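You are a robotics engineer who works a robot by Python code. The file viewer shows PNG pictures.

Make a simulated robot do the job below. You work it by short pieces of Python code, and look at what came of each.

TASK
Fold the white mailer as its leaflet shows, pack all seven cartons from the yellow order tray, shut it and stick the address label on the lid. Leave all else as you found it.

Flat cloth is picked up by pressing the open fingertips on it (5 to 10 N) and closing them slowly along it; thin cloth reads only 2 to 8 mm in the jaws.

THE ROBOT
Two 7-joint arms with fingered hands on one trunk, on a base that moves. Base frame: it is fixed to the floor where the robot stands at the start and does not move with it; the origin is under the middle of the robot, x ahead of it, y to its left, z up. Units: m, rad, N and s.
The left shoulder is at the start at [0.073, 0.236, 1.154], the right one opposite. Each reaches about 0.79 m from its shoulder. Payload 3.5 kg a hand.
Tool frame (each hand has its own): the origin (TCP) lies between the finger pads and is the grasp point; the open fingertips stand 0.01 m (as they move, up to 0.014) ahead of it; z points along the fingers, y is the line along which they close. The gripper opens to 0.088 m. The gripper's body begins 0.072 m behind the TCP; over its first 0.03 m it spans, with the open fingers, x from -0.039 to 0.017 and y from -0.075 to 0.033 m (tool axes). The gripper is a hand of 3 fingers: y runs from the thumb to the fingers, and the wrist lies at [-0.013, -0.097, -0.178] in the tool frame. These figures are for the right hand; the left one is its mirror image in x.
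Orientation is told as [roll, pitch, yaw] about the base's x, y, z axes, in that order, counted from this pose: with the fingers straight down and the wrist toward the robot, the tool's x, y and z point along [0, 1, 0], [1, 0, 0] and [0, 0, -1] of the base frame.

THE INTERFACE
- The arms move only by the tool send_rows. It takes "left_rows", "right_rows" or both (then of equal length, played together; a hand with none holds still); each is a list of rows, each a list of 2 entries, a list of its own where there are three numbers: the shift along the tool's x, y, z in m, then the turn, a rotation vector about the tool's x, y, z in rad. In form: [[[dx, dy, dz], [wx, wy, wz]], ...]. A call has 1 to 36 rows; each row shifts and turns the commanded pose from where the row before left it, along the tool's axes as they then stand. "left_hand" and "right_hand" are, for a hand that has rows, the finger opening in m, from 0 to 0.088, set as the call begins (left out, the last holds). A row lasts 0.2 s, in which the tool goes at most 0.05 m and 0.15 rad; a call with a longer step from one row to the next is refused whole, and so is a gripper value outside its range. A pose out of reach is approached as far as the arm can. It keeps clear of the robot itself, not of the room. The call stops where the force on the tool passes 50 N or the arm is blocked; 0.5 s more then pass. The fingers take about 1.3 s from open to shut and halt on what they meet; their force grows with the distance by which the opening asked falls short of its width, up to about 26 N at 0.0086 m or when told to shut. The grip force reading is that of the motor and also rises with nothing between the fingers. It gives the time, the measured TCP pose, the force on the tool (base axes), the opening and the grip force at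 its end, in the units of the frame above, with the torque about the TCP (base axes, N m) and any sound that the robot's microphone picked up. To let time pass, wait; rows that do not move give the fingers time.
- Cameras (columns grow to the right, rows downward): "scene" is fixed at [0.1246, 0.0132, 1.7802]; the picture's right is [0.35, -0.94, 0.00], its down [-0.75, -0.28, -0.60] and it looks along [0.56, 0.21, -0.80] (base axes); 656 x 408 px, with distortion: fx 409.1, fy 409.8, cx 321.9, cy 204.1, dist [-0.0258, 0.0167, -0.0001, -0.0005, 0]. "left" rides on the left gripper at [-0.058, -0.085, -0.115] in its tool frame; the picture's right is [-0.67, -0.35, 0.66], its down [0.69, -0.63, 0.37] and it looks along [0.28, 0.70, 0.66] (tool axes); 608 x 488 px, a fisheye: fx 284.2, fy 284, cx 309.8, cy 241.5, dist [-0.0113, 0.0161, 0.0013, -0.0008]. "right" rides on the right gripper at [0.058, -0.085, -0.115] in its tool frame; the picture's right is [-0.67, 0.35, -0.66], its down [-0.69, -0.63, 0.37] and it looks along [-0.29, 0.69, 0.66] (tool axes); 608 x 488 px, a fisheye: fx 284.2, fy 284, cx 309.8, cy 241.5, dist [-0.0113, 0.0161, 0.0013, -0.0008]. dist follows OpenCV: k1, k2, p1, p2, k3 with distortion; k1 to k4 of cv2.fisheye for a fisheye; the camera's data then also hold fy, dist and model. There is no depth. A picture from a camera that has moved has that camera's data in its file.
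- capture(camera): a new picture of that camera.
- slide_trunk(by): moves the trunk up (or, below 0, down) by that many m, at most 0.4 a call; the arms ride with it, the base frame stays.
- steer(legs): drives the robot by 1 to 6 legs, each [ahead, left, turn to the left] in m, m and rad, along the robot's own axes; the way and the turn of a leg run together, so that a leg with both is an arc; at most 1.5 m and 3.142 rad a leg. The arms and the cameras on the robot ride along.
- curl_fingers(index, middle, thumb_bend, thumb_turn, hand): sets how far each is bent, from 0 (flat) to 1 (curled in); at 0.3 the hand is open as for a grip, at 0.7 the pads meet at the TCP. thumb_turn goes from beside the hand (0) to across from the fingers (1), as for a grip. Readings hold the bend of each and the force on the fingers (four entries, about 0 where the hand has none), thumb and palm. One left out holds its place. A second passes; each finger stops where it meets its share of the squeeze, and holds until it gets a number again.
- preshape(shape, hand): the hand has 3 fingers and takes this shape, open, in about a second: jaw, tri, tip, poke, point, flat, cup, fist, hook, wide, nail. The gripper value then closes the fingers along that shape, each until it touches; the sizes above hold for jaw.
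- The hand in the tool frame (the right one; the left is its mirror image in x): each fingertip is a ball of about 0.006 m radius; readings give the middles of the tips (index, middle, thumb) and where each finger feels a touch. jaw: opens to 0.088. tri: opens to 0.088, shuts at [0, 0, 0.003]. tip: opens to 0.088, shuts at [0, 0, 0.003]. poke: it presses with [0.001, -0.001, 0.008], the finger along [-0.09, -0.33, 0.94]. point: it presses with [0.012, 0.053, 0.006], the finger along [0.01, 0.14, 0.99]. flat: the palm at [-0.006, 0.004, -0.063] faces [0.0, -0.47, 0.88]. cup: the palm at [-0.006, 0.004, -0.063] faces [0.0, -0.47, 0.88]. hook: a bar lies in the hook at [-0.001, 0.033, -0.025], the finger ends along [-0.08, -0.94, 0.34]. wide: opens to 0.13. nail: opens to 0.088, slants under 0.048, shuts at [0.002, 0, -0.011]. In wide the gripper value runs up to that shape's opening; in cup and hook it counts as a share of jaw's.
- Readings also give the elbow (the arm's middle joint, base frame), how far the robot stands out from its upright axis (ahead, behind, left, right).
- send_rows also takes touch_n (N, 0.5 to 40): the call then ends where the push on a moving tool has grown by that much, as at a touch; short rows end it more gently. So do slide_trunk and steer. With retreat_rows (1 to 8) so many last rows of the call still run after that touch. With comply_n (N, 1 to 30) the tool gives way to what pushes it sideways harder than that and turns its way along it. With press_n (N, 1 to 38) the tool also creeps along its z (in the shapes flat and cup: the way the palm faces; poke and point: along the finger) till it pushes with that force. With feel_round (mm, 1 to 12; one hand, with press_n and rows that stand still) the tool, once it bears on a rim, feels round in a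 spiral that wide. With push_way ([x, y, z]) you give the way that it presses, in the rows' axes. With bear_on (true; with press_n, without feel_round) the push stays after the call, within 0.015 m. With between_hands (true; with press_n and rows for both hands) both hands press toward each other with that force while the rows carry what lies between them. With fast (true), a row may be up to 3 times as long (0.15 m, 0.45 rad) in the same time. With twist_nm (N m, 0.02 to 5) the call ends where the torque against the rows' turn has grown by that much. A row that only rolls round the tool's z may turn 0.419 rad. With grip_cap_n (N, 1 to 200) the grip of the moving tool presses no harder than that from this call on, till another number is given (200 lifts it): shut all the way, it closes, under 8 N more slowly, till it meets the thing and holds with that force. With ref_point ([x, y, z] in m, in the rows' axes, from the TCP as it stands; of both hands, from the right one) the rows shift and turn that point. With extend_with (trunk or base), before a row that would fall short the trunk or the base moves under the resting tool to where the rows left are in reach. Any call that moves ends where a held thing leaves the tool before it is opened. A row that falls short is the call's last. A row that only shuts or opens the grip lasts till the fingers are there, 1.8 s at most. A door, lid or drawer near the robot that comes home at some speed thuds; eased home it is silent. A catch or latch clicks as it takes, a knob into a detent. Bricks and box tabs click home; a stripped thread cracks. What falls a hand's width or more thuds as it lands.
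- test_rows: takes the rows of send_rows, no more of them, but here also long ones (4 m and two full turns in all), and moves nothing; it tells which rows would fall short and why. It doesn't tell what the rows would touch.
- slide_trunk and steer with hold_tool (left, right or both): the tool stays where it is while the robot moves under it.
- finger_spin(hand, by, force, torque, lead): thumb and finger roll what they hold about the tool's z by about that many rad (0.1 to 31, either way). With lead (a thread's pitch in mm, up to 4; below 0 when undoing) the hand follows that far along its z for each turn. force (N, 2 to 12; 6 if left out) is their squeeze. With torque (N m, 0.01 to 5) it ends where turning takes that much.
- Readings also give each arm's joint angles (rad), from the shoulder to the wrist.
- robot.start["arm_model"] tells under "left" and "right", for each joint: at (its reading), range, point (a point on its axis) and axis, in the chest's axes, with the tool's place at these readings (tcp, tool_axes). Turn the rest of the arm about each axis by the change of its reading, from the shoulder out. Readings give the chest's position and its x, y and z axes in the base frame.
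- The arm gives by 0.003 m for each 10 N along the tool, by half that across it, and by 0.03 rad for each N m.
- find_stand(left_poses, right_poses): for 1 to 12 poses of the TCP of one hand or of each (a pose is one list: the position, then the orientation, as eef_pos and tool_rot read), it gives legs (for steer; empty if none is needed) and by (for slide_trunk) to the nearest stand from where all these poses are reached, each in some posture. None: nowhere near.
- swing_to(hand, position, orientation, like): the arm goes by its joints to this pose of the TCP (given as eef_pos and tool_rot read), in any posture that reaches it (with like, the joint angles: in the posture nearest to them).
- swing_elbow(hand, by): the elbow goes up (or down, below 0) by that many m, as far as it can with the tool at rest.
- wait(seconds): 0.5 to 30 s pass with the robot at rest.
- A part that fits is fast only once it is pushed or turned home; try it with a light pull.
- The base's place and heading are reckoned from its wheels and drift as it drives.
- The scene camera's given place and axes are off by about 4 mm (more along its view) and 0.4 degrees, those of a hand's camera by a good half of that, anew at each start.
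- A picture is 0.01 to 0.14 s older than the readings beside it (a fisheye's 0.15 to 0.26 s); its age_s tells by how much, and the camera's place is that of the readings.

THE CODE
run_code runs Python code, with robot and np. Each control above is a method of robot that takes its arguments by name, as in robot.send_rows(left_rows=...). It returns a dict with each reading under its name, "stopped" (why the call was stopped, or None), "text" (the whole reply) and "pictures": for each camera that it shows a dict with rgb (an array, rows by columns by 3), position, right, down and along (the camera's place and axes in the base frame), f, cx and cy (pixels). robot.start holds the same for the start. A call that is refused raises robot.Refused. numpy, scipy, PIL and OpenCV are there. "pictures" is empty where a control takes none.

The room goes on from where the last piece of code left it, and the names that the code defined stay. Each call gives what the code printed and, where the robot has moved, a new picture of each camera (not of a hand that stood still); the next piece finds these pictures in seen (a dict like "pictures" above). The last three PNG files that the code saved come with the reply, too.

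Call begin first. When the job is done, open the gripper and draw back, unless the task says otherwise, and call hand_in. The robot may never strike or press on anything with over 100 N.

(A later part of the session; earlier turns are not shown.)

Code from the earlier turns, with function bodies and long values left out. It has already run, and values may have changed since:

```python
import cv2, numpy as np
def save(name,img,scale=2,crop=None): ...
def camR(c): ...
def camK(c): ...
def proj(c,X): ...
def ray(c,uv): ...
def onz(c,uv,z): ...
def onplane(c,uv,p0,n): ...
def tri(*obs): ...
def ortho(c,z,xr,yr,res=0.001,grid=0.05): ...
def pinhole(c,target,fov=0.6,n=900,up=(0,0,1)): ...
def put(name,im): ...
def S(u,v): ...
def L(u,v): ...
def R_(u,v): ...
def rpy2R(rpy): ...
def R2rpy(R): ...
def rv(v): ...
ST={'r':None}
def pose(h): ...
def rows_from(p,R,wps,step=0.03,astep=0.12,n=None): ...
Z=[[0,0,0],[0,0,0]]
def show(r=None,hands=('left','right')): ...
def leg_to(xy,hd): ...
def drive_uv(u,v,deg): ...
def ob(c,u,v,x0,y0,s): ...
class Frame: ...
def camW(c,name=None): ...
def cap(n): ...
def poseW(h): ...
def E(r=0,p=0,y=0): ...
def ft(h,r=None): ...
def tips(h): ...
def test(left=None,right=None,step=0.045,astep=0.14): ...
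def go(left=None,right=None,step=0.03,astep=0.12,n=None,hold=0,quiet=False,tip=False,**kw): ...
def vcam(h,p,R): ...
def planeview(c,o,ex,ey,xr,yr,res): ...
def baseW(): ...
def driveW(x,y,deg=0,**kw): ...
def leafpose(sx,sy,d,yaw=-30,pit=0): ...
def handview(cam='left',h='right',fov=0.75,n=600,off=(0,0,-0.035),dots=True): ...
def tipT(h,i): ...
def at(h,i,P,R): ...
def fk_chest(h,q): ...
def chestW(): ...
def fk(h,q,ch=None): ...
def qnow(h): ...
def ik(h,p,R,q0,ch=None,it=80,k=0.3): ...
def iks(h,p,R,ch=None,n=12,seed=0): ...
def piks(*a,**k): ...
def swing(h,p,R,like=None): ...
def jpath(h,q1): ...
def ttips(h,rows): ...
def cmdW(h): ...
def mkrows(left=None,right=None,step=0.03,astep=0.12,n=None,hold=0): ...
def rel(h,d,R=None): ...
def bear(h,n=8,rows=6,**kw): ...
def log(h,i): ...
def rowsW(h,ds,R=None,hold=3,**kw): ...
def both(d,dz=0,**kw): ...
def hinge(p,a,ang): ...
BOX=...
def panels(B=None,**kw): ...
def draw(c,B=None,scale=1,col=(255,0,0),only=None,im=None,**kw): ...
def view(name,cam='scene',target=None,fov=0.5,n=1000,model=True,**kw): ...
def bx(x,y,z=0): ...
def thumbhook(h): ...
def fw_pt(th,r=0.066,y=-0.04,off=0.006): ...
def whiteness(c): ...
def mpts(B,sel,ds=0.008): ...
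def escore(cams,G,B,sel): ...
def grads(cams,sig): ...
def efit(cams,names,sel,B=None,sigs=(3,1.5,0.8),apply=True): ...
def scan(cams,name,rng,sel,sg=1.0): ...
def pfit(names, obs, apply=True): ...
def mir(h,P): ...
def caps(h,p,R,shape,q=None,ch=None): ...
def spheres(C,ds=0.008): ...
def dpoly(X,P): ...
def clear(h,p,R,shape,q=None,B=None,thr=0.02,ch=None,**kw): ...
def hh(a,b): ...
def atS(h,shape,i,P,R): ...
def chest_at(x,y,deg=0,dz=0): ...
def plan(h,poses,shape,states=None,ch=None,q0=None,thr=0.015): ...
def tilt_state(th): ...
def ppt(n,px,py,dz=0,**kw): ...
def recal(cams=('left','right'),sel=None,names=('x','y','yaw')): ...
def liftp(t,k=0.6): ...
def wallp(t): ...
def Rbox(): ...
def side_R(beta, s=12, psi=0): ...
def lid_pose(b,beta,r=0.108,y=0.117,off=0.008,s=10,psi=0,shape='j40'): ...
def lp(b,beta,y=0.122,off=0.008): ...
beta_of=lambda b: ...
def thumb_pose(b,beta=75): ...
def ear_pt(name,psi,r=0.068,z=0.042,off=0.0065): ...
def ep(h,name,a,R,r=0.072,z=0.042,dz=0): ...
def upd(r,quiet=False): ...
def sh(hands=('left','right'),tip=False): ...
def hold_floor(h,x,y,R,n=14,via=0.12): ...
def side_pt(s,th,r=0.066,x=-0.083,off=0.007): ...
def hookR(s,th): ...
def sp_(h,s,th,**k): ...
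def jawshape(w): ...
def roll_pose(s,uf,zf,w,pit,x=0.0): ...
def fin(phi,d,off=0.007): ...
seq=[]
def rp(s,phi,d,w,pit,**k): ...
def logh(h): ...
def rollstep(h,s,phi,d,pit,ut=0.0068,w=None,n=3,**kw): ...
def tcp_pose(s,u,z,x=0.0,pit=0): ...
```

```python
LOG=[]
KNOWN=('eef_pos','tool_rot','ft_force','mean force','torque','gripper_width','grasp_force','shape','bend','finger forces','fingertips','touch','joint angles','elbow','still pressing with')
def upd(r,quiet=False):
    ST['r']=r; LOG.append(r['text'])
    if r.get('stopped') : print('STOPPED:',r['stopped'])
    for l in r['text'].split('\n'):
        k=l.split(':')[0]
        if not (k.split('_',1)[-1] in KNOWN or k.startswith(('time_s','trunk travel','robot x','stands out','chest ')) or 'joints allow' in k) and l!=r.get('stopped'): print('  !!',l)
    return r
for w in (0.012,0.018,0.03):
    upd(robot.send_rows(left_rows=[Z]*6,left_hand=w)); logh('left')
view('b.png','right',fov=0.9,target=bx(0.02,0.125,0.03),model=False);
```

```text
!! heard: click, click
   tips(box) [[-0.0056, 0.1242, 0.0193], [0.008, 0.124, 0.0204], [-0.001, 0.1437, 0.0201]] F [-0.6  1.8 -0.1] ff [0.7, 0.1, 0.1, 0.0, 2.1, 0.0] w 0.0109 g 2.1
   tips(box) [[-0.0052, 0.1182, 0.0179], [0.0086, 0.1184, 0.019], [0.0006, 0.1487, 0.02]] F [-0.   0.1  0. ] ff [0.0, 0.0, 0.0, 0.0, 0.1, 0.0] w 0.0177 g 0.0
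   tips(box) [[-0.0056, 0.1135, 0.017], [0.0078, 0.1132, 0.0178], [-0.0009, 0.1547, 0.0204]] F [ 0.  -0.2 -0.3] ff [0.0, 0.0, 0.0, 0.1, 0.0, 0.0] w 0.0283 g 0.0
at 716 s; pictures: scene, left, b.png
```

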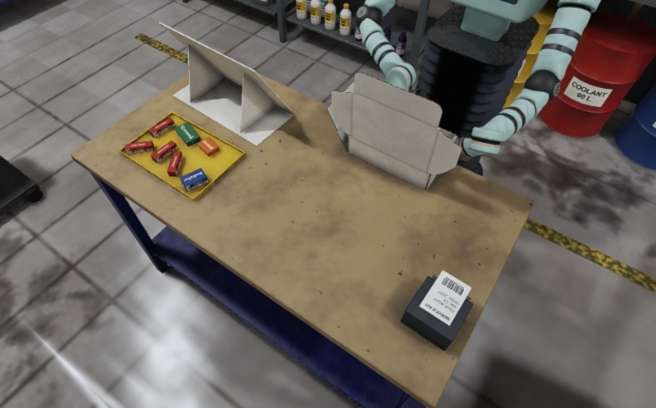

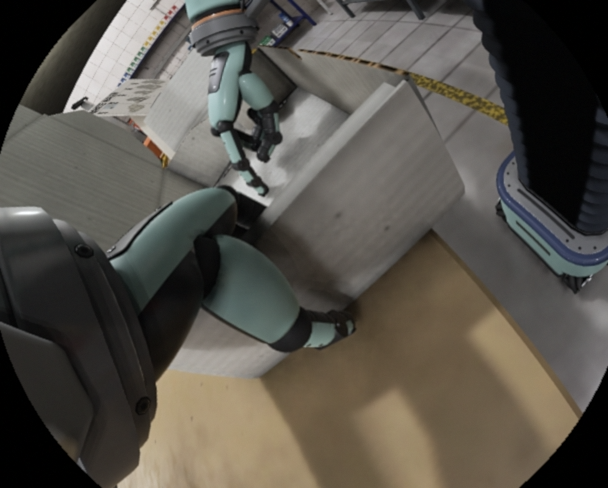

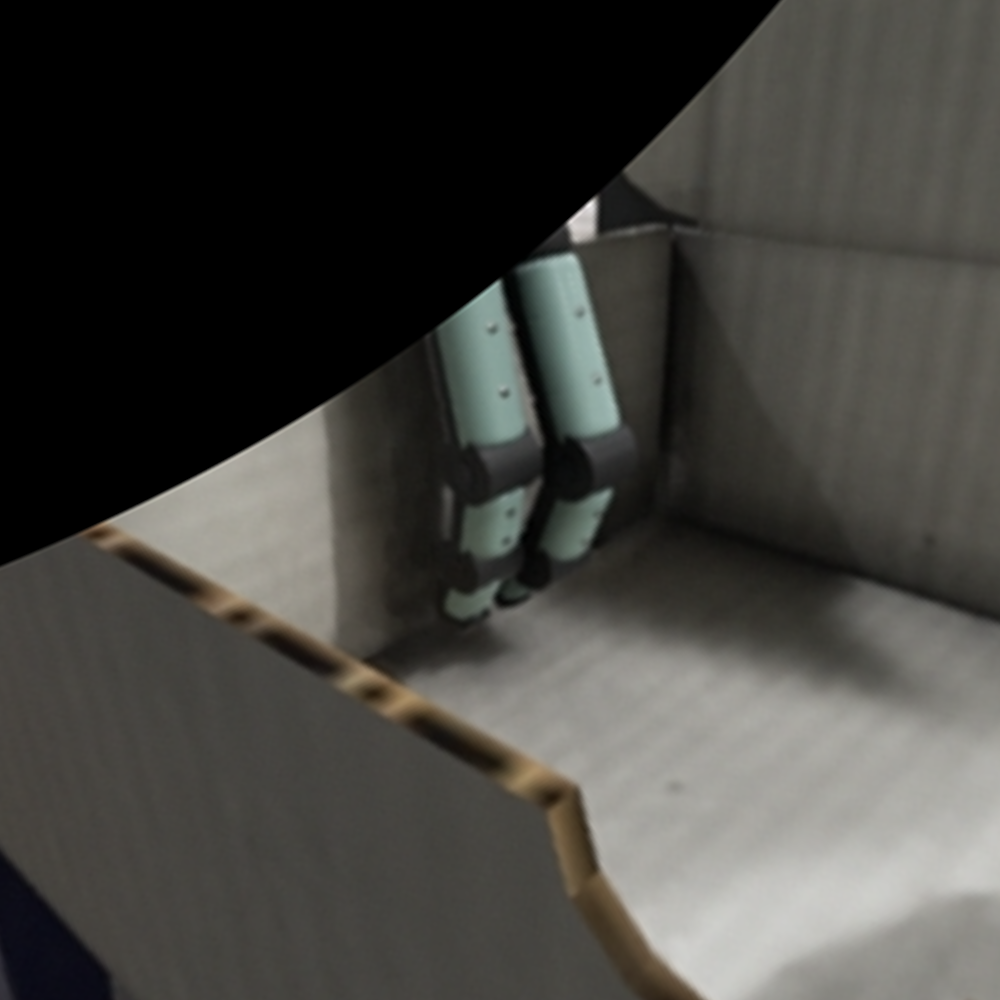

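```python
BOX.update(sl=90,pl=90,il=90,efl=90,ebl=90)
go(left=[rel('left',[0,0,0.10]),([-0.25,0.22,0.20],E(0,0,-45))],step=0.015,quiet=True)
go(right=[rel('right',[0,0,0.012]),rel('right',[0,0,0.16]),([-0.29,-0.10,0.22],E(0,0,40))],quiet=True)
upd(robot.preshape(shape='point',hand='left')); upd(robot.preshape(shape='jaw',hand='right'))
go(left=[([-0.29,0.20,0.22],E(0,0,-30))],quiet=True)
driveW(-0.72,0.02,4,hold_tool='both'); upd(robot.wait(seconds=1)); sh()
cl,cr=cap('left'),cap('right')
efit([cl,cr],['x','y','yaw'],{'slotr1':[0,2],'slotr-1':[0,2],'floor':[1,3],'sl':[0,1],'sr':[0],'f':[0,5]},sigs=(1.5,0.8))
for n,sel in (('f',{'f':[1,4]}),('b',{'dl':[1,2,3,4],'dr':[1,2,3,4]}),('sr',{'ir':[0,1,2]})):
    scan([cl,cr],n,np.arange(BOX[n]-10,BOX[n]+10,0.5),sel)
put('a.png',np.hstack([draw(cl,scale=1.6),draw(cr,scale=1.6)]))
view('b.png',cr,fov=0.8,target=bx(0.0,0.125,0.03),model=False);
```

```text
base [-0.724  0.02   3.916]
left p [-0.2906  0.2     0.219 ] rpy [  0.    0.1 -30.1] F [ 0.8  0.2 -0.2] w 0.0 g 0.0 ff [0.0, 0.0, 0.1, 0.0, 0.0, 0.0] q [ 0.5  0.5 -0.2  2.1  1.4 -2.1  0.9] touch None
right p [-0.2906 -0.1004  0.2194] rpy [-0.1  0.1 39.9] F [ 0.5  0.4 -0.3] w 0.0803 g 0.0 ff [0.0, 0.0, 0.0, 0.1, 0.1, 0.1] q [ 0.8  1.  -0.7  2.2  1.4 -1.5  1. ] touch None
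{'x': -0.2104, 'y': 0.0491, 'yaw': 0.3308} score 5.6
f [(87.0, np.float64(8.59)), (84.0, np.float64(3.38)), (93.0, np.float64(2.61))]
b [(86.0, np.float64(3.88)), (91.5, np.float64(3.2)), (94.5, np.float64(3.06))]
sr [(58.0, np.float64(7.09)), (63.5, np.float64(4.27)), (65.5, np.float64(3.63))]
at 731 s; pictures: scene, right, left, a.png, b.png
```

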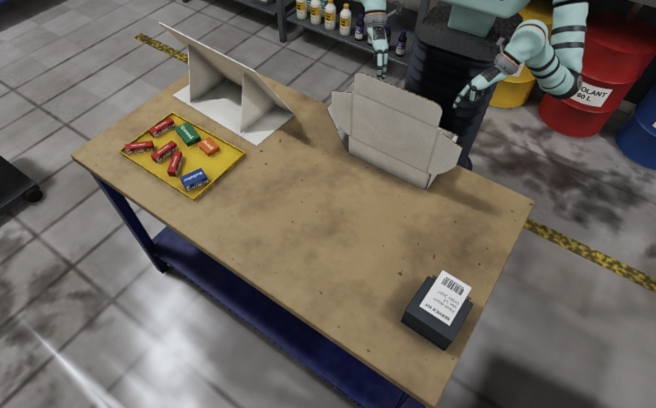

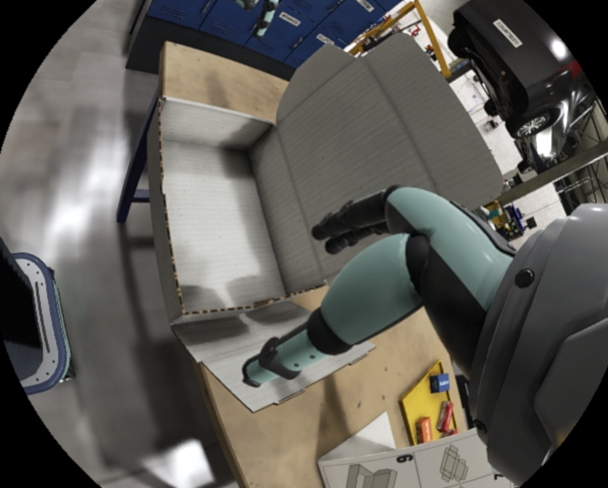

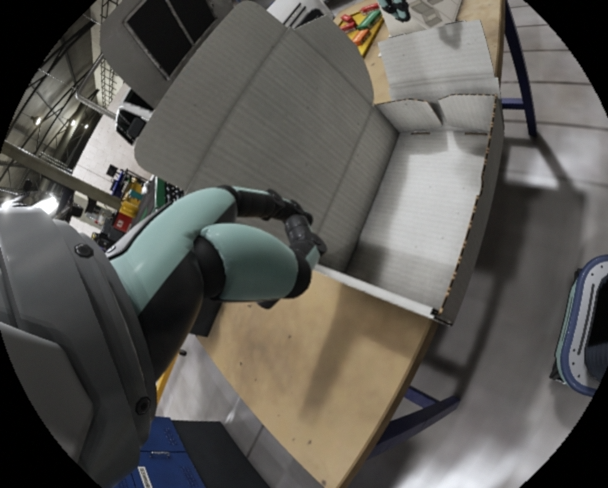

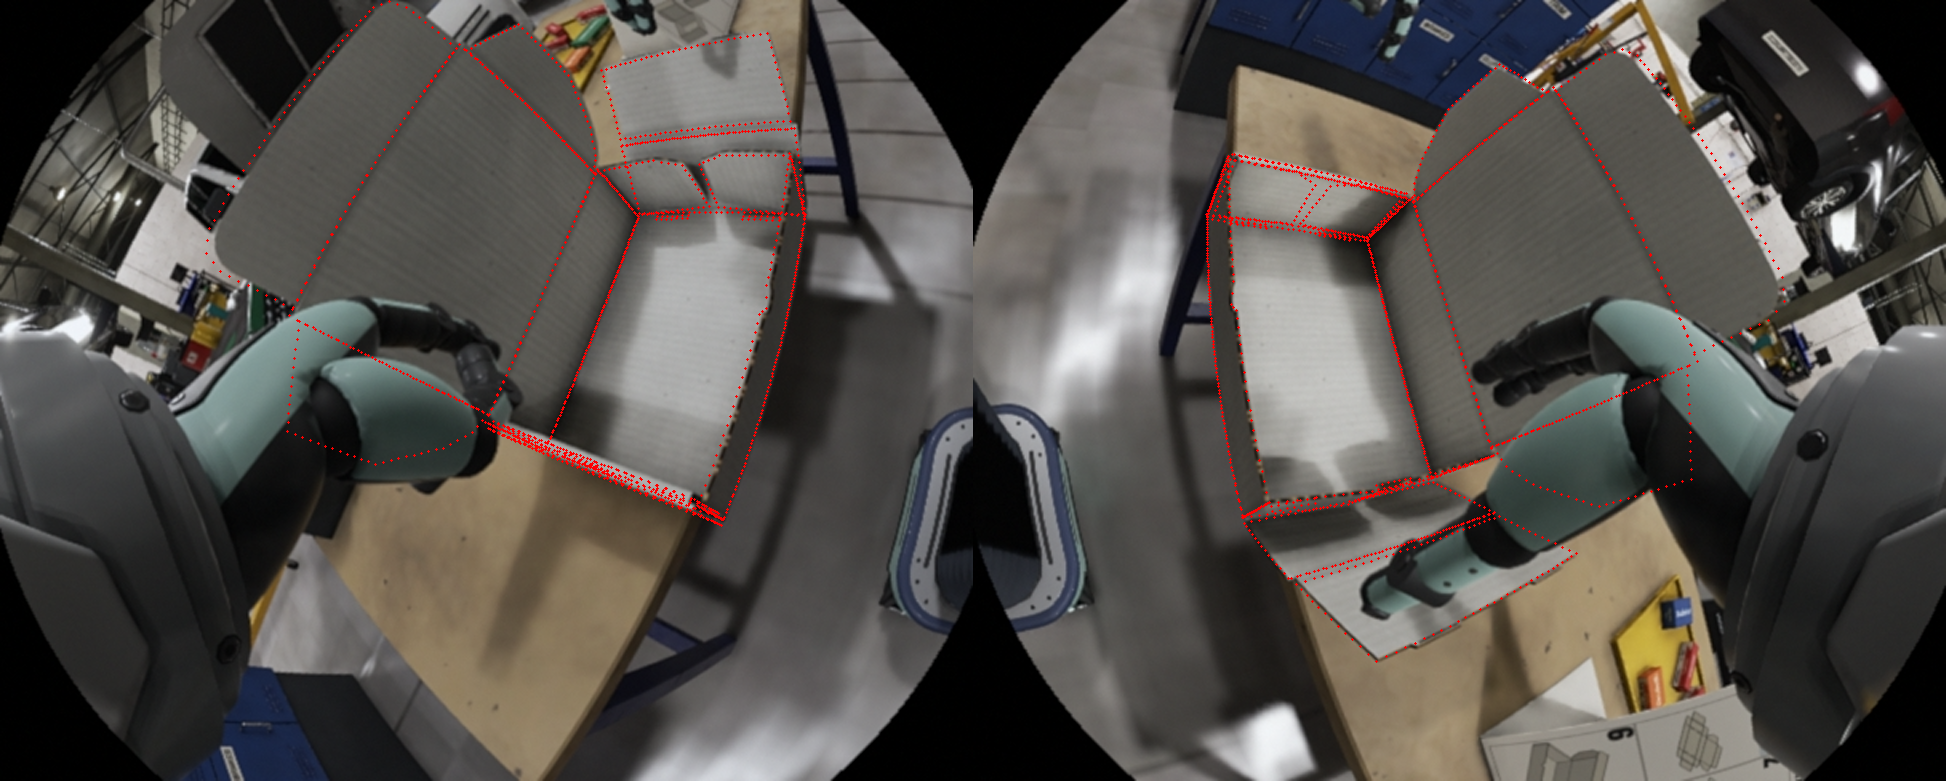

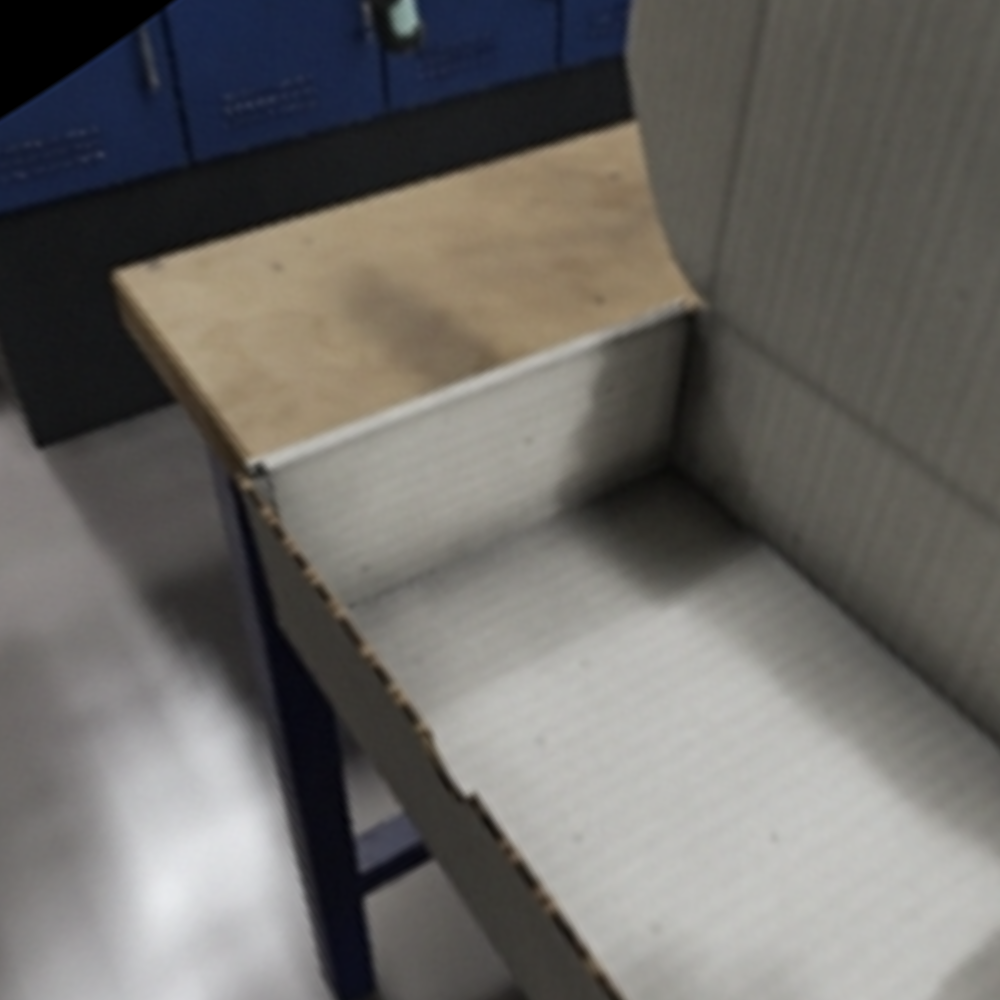

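```python
BOX.update(sr=58,f=87)
hold_floor('left',0.012,0.015,E(0,0,-20),n=16,via=0.17)
p,R=roll_pose(-1,0.108,0.110,0.088,-20)
path=[(p+[-0.06,0.02,0.11],E(0,-10,65)),(p+[0,0.0,0.06],R),(p,R)]
qs=plan('right',path,'jaw',thr=0.05)
test(right=path+[roll_pose(-1,u,z,w,pit) for (u,z),w,pit,st in seq]+[tcp_pose(-1,-0.0135,0.0235)])
```

```text
left p [-0.2422  0.0906  0.0045] rpy [ -0.5  -1.8 -20.1] F [-2.8  3.1 16.8] w 0.0 g 0.1 ff [15.7, 0.0, 0.0, 0.1, 0.0, 0.1] q [ 0.5  0.2 -0.7  1.5  0.6 -1.2  0.7] touch [[-0.0129, 0.0566, 0.0024], None, None]
   tips [[-0.1954, 0.0609, 0.0064], [-0.2465, 0.1006, 0.0528], [-0.2235, 0.0681, 0.0289]]
right 0 q [ 0.4  1.1 -0.2  1.9  2.  -1.3 -0.3] err 0.000 m 0.65 {}
right 1 q [ 0.6  0.7 -0.1  1.1  2.4 -2.1 -0.8] err 0.000 m 0.51 {'middle-ir': 32, 'index-ir': 33}
right 2 q [ 0.6  0.6  0.   0.9  2.2 -2.1 -0.9] err 0.000 m 0.66 {'middle-ir': 25, 'index-ir': 27}
every row is in reach
at 741 s; pictures: scene, left
```

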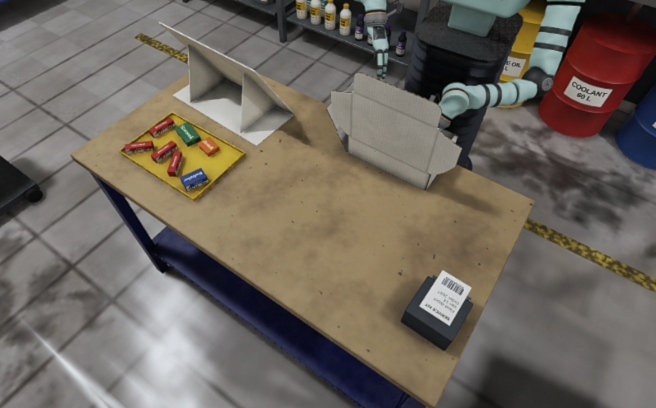

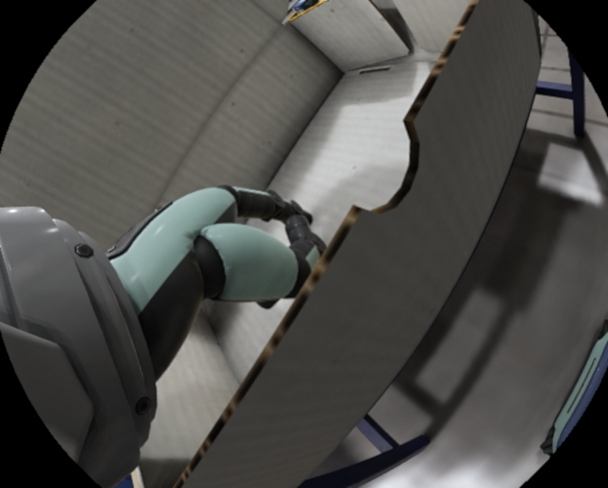

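```python
go(right=path,hold=2,quiet=True)
go(right=[roll_pose(-1,0.085,0.117,0.088,-20),roll_pose(-1,0.045,0.136,0.088,-20),rp(-1,0,0.056,0.088,-20)],step=0.006,hold=3,quiet=True); logh('right')
go(right=[rp(-1,a,0.056,0.088,-20) for a in (15,30,45)],step=0.005,hold=3,quiet=True); logh('right')
go(right=[rp(-1,a,0.056,0.088,-20) for a in (60,75,90)],step=0.005,hold=3,quiet=True); logh('right')
put('b.png',draw(cap('right'),scale=2,sr=90,pr=45,ir=45))
```

```text
tips(box) [[-0.0045, -0.1474, 0.1435], [0.0095, -0.1456, 0.1427], [0.0004, -0.2402, 0.1104]] F [ 0.1 -0.5  0.3] ff [0.0, 0.7, 0.1, 0.0, 0.0, 0.1] w 0.0809 g 0.1
   tips(box) [[-0.0039, -0.1036, 0.1298], [0.0115, -0.1027, 0.13], [0.0012, -0.1967, 0.0982]] F [-0.3 -2.7  0.8] ff [0.1, 2.7, 0.0, 0.0, 0.0, 0.0] w 0.0869 g 0.0
   tips(box) [[-0.0055, -0.0789, 0.0898], [0.009, -0.0772, 0.0912], [-0.0003, -0.1721, 0.0583]] F [-0.3 -0.7  2.2] ff [0.3, 1.6, 0.0, 0.0, 0.0, 0.0] w 0.0868 g 0.1
at 761 s; pictures: scene, right, left, b.png
```

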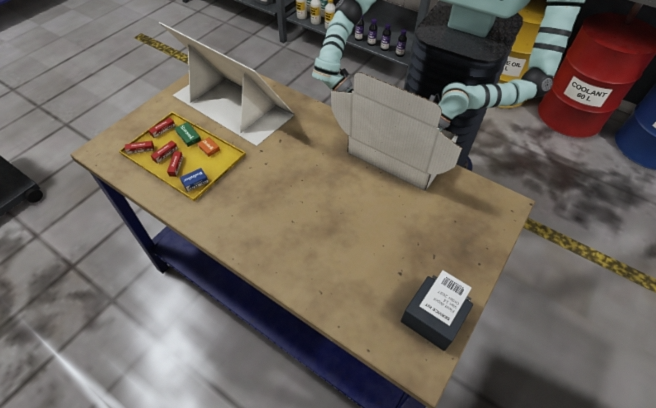

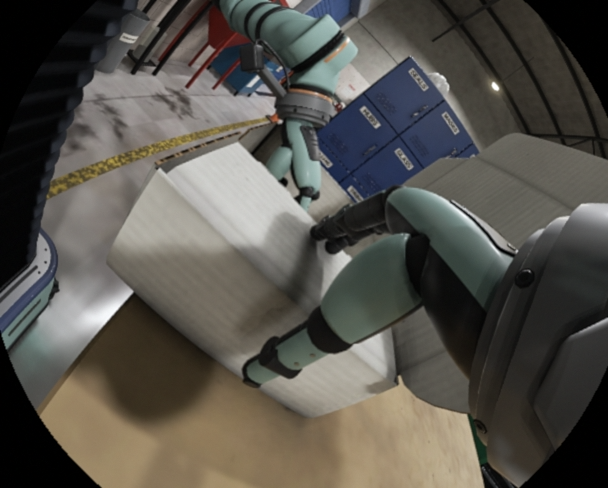

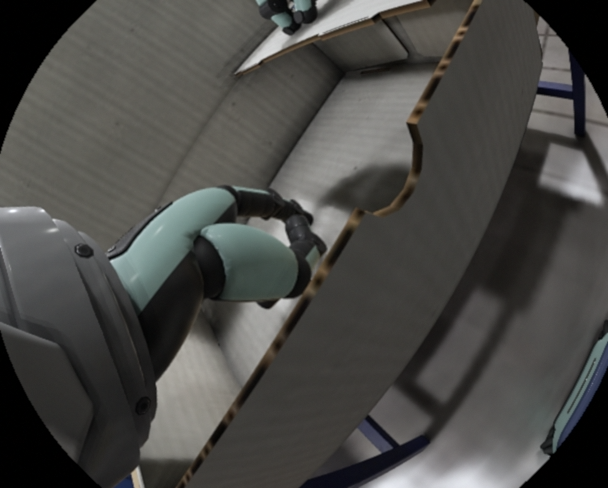

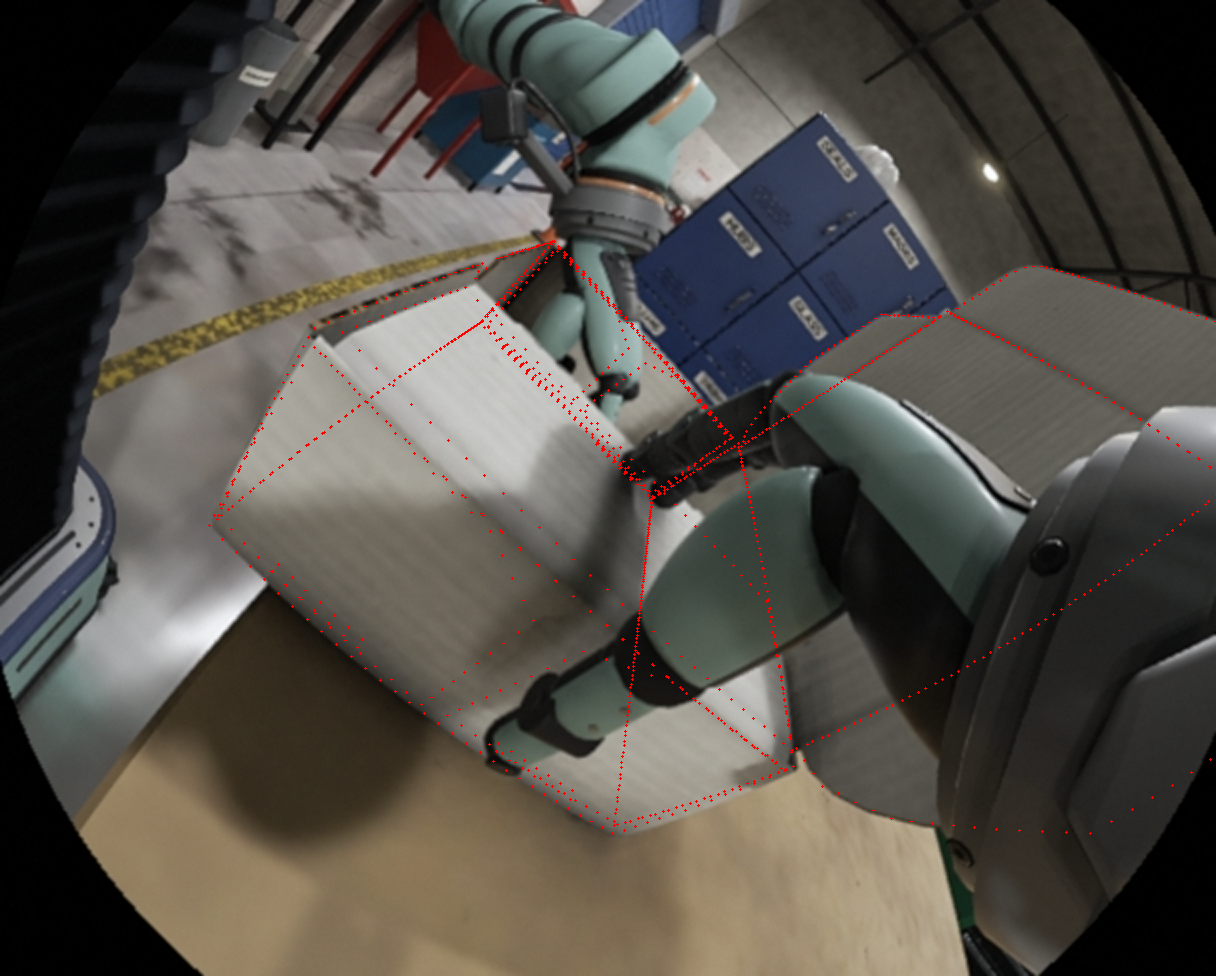

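```python
rollstep('right',-1,92,0.056,-20,grip_cap_n=200)
rollstep('right',-1,114,0.053,-19,n=5)
rollstep('right',-1,130,0.050,-15)
rollstep('right',-1,143,0.047,-10)
rollstep('right',-1,155,0.045,-6)
go(right=[tcp_pose(-1,-0.0135,0.034)],right_hand=0.031,n=4,hold=3,quiet=True); logh('right')
go(right=[tcp_pose(-1,-0.0135,0.0235)],step=0.002,touch_n=6,quiet=True); logh('right')
go(right=[rel('right',[0,-0.003,0])],right_hand=0.018,n=3,hold=4,quiet=True); logh('right')
go(right=[rel('right',[0,-0.002,0])],right_hand=0.0,n=3,hold=6,quiet=True); logh('right')
for i in range(5):
    rowsW('right',[[0,-0.0005,0]]*2,hold=6,right_hand=0.0); logh('right')
    if ST['r']['right_gripper_width']<0.012: break
view('b.png','left',fov=0.9,target=bx(0.02,-0.125,0.03),model=False);
```

```text
92 w 0.059   tips(box) [[-0.0054, -0.0836, 0.0853], [0.0085, -0.0831, 0.0877], [-0.0003, -0.1467, 0.0638]] F [-0.  -3.4  0.9] ff [0.6, 0.8, 0.0, 0.0, 1.7, 0.0] w 0.0568 g 1.2
114 w 0.054   tips(box) [[-0.0063, -0.0847, 0.0678], [0.0083, -0.0848, 0.0676], [-0.0002, -0.1474, 0.0485]] F [ 0.2 -1.2  2.4] ff [1.3, 0.6, 0.0, 0.0, 1.8, 0.0] w 0.0535 g 1.6
130 w 0.045   tips(box) [[-0.0052, -0.09, 0.0545], [0.009, -0.0897, 0.0544], [-0.0002, -0.1465, 0.0402]] F [-0.3 -0.9  3.3] ff [1.2, 1.0, 0.1, 0.1, 2.3, 0.1] w 0.0443 g 1.1
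143 w 0.035   tips(box) [[-0.003, -0.1011, 0.0493], [0.0103, -0.0996, 0.0488], [0.002, -0.1453, 0.0407]] F [0.3 0.3 1.9] ff [1.8, 1.2, 0.0, 0.1, 4.2, 0.0] w 0.0332 g 1.7
155 w 0.027   tips(box) [[-0.0059, -0.1061, 0.042], [0.0092, -0.106, 0.0428], [-0.0005, -0.1461, 0.0399]] F [-0.3 -2.4  2.7] ff [1.4, 0.4, 0.1, 0.1, 1.4, 0.1] w 0.0254 g 0.9
   tips(box) [[-0.0053, -0.1034, 0.0322], [0.0086, -0.1031, 0.0309], [-0.0014, -0.1474, 0.0326]] F [-0.1  0.8  1.4] ff [1.0, 0.8, 0.1, 0.0, 0.5, 0.0] w 0.033 g 2.4
   tips(box) [[-0.0045, -0.1012, 0.0211], [0.0106, -0.1025, 0.02], [0.0004, -0.1464, 0.0211]] F [0.  0.4 1.7] ff [0.2, 1.4, 0.0, 0.0, 1.0, 0.1] w 0.031 g 0.2
   tips(box) [[-0.0042, -0.1123, 0.0225], [0.0097, -0.1125, 0.0218], [0.001, -0.1451, 0.0231]] F [-0.8 -2.   0.2] ff [4.8, 2.9, 0.0, 0.0, 10.0, 0.1] w 0.0222 g 12.7
   tips(box) [[-0.0039, -0.1206, 0.0204], [0.0102, -0.1196, 0.021], [-0.0003, -0.1452, 0.0218]] F [-0.1 -5.1 -0. ] ff [10.6, 5.2, 0.1, 0.1, 22.1, 0.0] w 0.0171 g 25.9
   tips(box) [[-0.0039, -0.1221, 0.0203], [0.0102, -0.1212, 0.0209], [0.0011, -0.145, 0.0221]] F [ 0.1 -5.1 -0.1] ff [9.9, 4.8, 0.0, 0.0, 20.7, 0.1] w 0.0161 g 26.2
   tips(box) [[-0.0039, -0.1224, 0.0215], [0.0093, -0.1218, 0.0195], [0.0005, -0.1453, 0.0217]] F [-0.  -6.4 -0. ] ff [9.1, 4.1, 0.0, 0.1, 20.5, 0.0] w 0.0161 g 25.8
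   tips(box) [[-0.0053, -0.1244, 0.0201], [0.0093, -0.1224, 0.0188], [-0.0008, -0.1439, 0.0204]] F [-1.2 -6.4  0.1] ff [8.4, 3.5, 0.0, 0.1, 18.9, 0.0] w 0.0148 g 26.0
   tips(box) [[-0.0059, -0.1261, 0.0198], [0.0095, -0.1255, 0.0199], [-0.0001, -0.1424, 0.0209]] F [-0.3 -7.1  0.2] ff [11.0, 5.4, 0.0, 0.0, 23.4, 0.1] w 0.0086 g 26.2
at 786 s; pictures: scene, right, b.png
```

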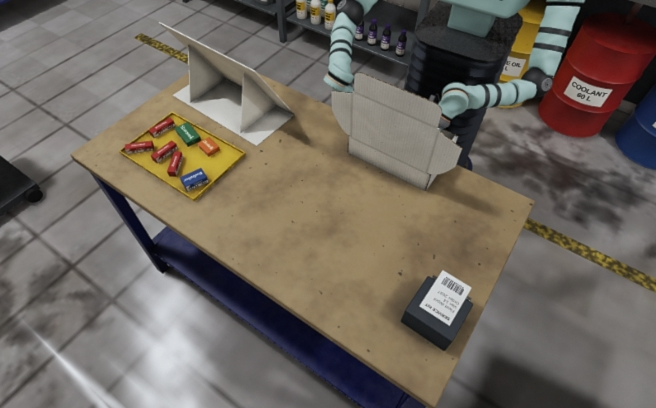

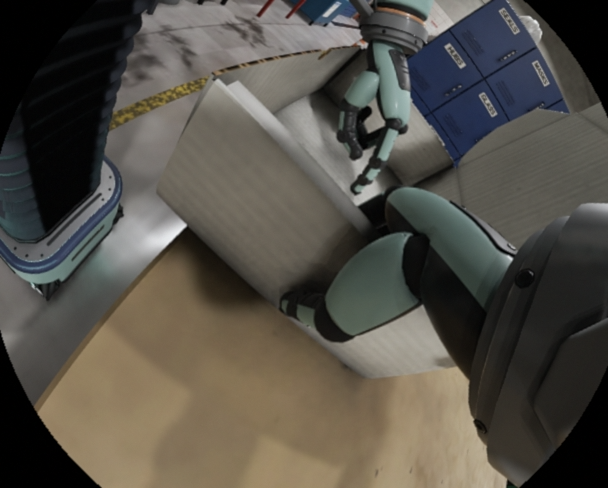

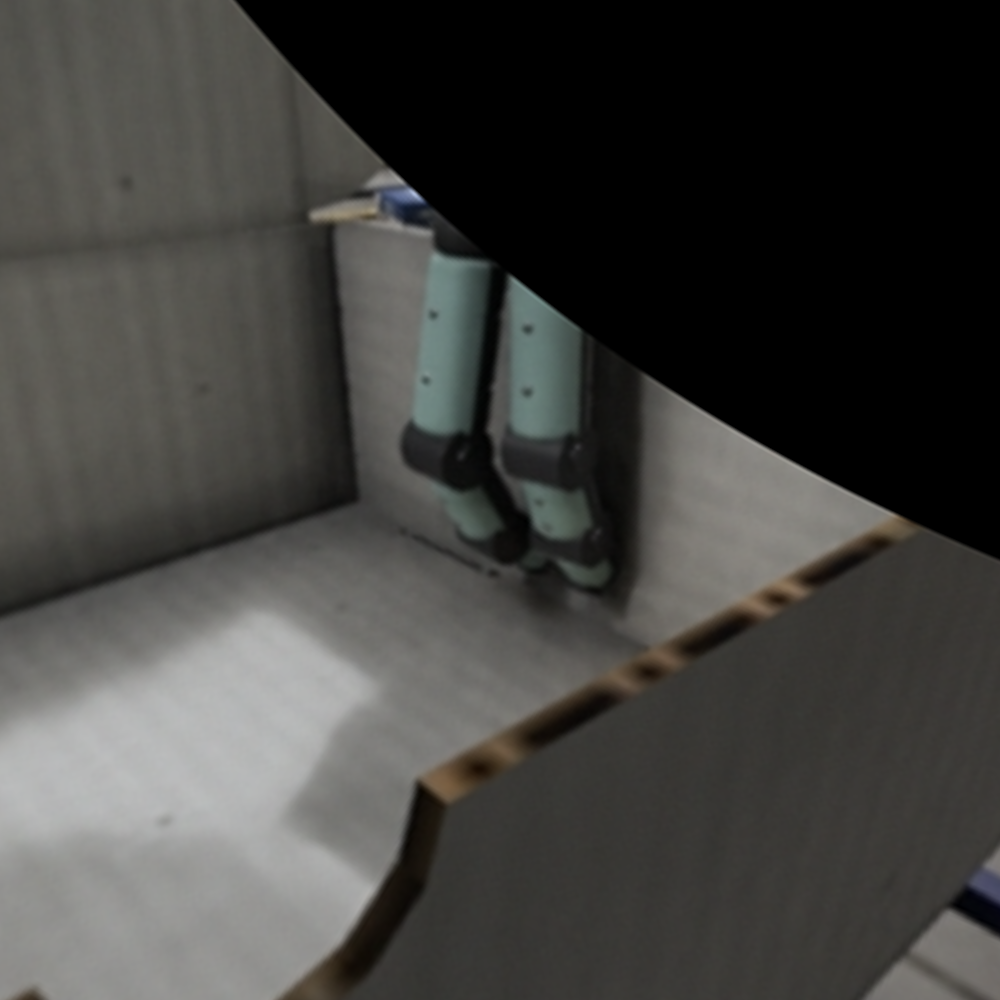

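```python
for w in (0.012,0.018,0.03):
    upd(robot.send_rows(right_rows=[Z]*6,right_hand=w)); logh('right')
print(ST['r']['text'])
```

```text
!! heard: click, click
   tips(box) [[-0.0042, -0.1251, 0.0187], [0.01, -0.125, 0.0186], [0.0008, -0.1438, 0.0207]] F [-0.2 -1.3 -0.1] ff [1.9, 1.3, 0.1, 0.0, 3.6, 0.0] w 0.0112 g 3.7
   tips(box) [[-0.0041, -0.1186, 0.0176], [0.0092, -0.1206, 0.0192], [0.0005, -0.1491, 0.0197]] F [-0.2 -0.1 -0.1] ff [0.0, 0.0, 0.0, 0.1, 0.0, 0.0] w 0.0171 g 0.1
   tips(box) [[-0.0038, -0.1133, 0.0185], [0.0095, -0.1132, 0.0184], [0.0005, -0.1556, 0.0187]] F [-0.1  0.  -0.2] ff [0.0, 0.0, 0.0, 0.1, 0.0, 0.0] w 0.0303 g 0.2
time_s: 792.0
left_eef_pos: [1.1073, 0.0638, 0.8248]
left_tool_rot: [-0.009, -0.031, 2.548]
left_ft_force: [-0.9, -0.3, 15.4]
left_mean force: [-0.87, -0.5, 14.97]
left_still pressing with: 16
left_torque: [0.63, 0.62, 0.07]
left_gripper_width: 0.0804
left_grasp_force: 0.0
left_shape: point
left_bend: [0.29, 1.0, 0.97, 0.87]
left_finger forces: [15.1, 0.1, 0.1, 0.1, 0.0, 0.0]
left_fingertips: [[-0.0109, 0.0536, 0.0], [0.0075, -0.0059, -0.0486], [-0.0149, 0.0261, -0.0234]]
left_touch: [[-0.0131, 0.056, 0.0041], -, -]
left_joint angles: [0.483, 0.246, -0.656, 1.508, 0.562, -1.23, 0.738]
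left_elbow: [1.3641, -0.2308, 0.9967]
right_eef_pos: [1.1178, 0.242, 0.8415]
right_tool_rot: [0.002, 0.001, -1.811]
right_ft_force: [0.7, -1.1, 0.1]
right_mean force: [0.06, -0.04, -0.16]
right_torque: [-0.02, 0.0, 0.01]
right_gripper_width: 0.0303
right_grasp_force: 0.2
right_shape: jaw
right_bend: [0.56, 0.57, 0.56, 1.0]
right_finger forces: [0.0, 0.0, 0.0, 0.1, 0.0, 0.0]
right_fingertips: [[0.0045, 0.0207, 0.003], [-0.0088, 0.0208, 0.0031], [0.0002, -0.0216, 0.0028]]
right_joint angles: [0.764, 0.515, -0.675, 1.089, 1.829, -1.393, -0.803]
right_elbow: [1.4059, 0.3975, 1.0726]
right joints allow a turn about the tool's z of: [2.793, -0.698]
trunk travel left (down, up): [-0.329, 0.126]
robot x, y, heading: [1.5925, 0.0156, 2.965]
stands out: [0.572, 0.253, 0.355, 0.419]
chest position: [1.6084, 0.0139, 1.2533]
chest axes: [[-0.9833, 0.1765, -0.0443], [-0.1767, -0.9843, 0.0003], [-0.0436, 0.0081, 0.999]]
at 792 s; pictures: scene, right
```

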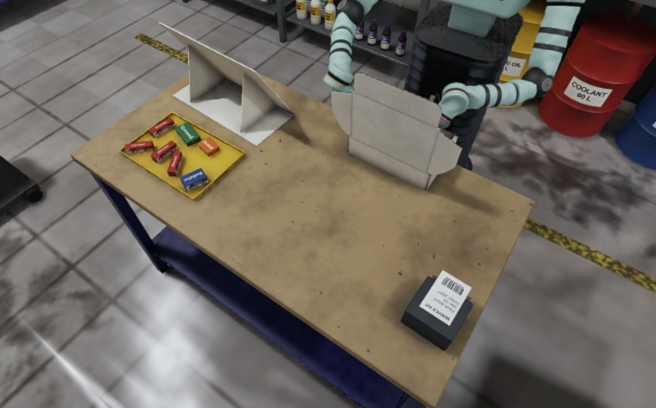

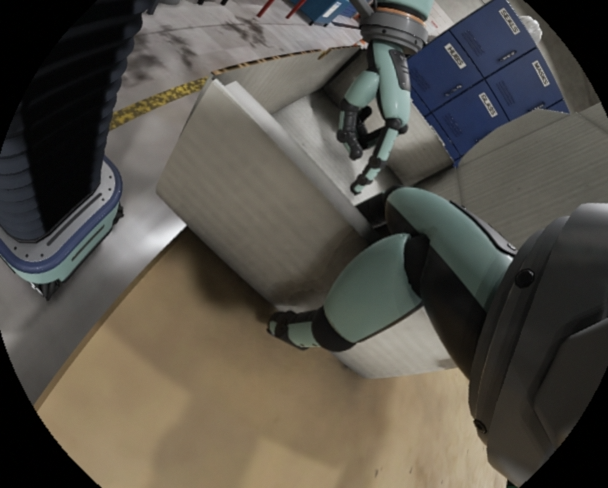

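```python
BOX.update(sr=90,pr=90,ir=90,efr=90,ebr=90)
print(BOX)
upd(robot.send_rows(right_rows=[Z]*5,right_hand=0.05))
rowsW('right',[[0,0,0.02]]*6)
logh('right')
import inspect
```

```text
{'x': -0.2104, 'y': 0.0491, 'yaw': 0.3308, 'z': 0, 'pitch': 0, 'roll': 0, 'f': 87, 'b': 86, 'lid': 0, 'tuck': 0, 'dl': 0, 'dr': 0, 'efl': 90, 'efr': 90, 'ebl': 90, 'ebr': 90, 'sl': 90, 'sr': 90, 'pl': 90, 'pr': 90, 'il': 90, 'ir': 90}
   tips(box) [[-0.0057, -0.1015, 0.141], [0.01, -0.1016, 0.1408], [-0.001, -0.1636, 0.1423]] F [-0.1 -0.  -0.1] ff [0.0, 0.0, 0.1, 0.0, 0.1, 0.0] w 0.0485 g 0.0
at 796 s; pictures: scene, right
```

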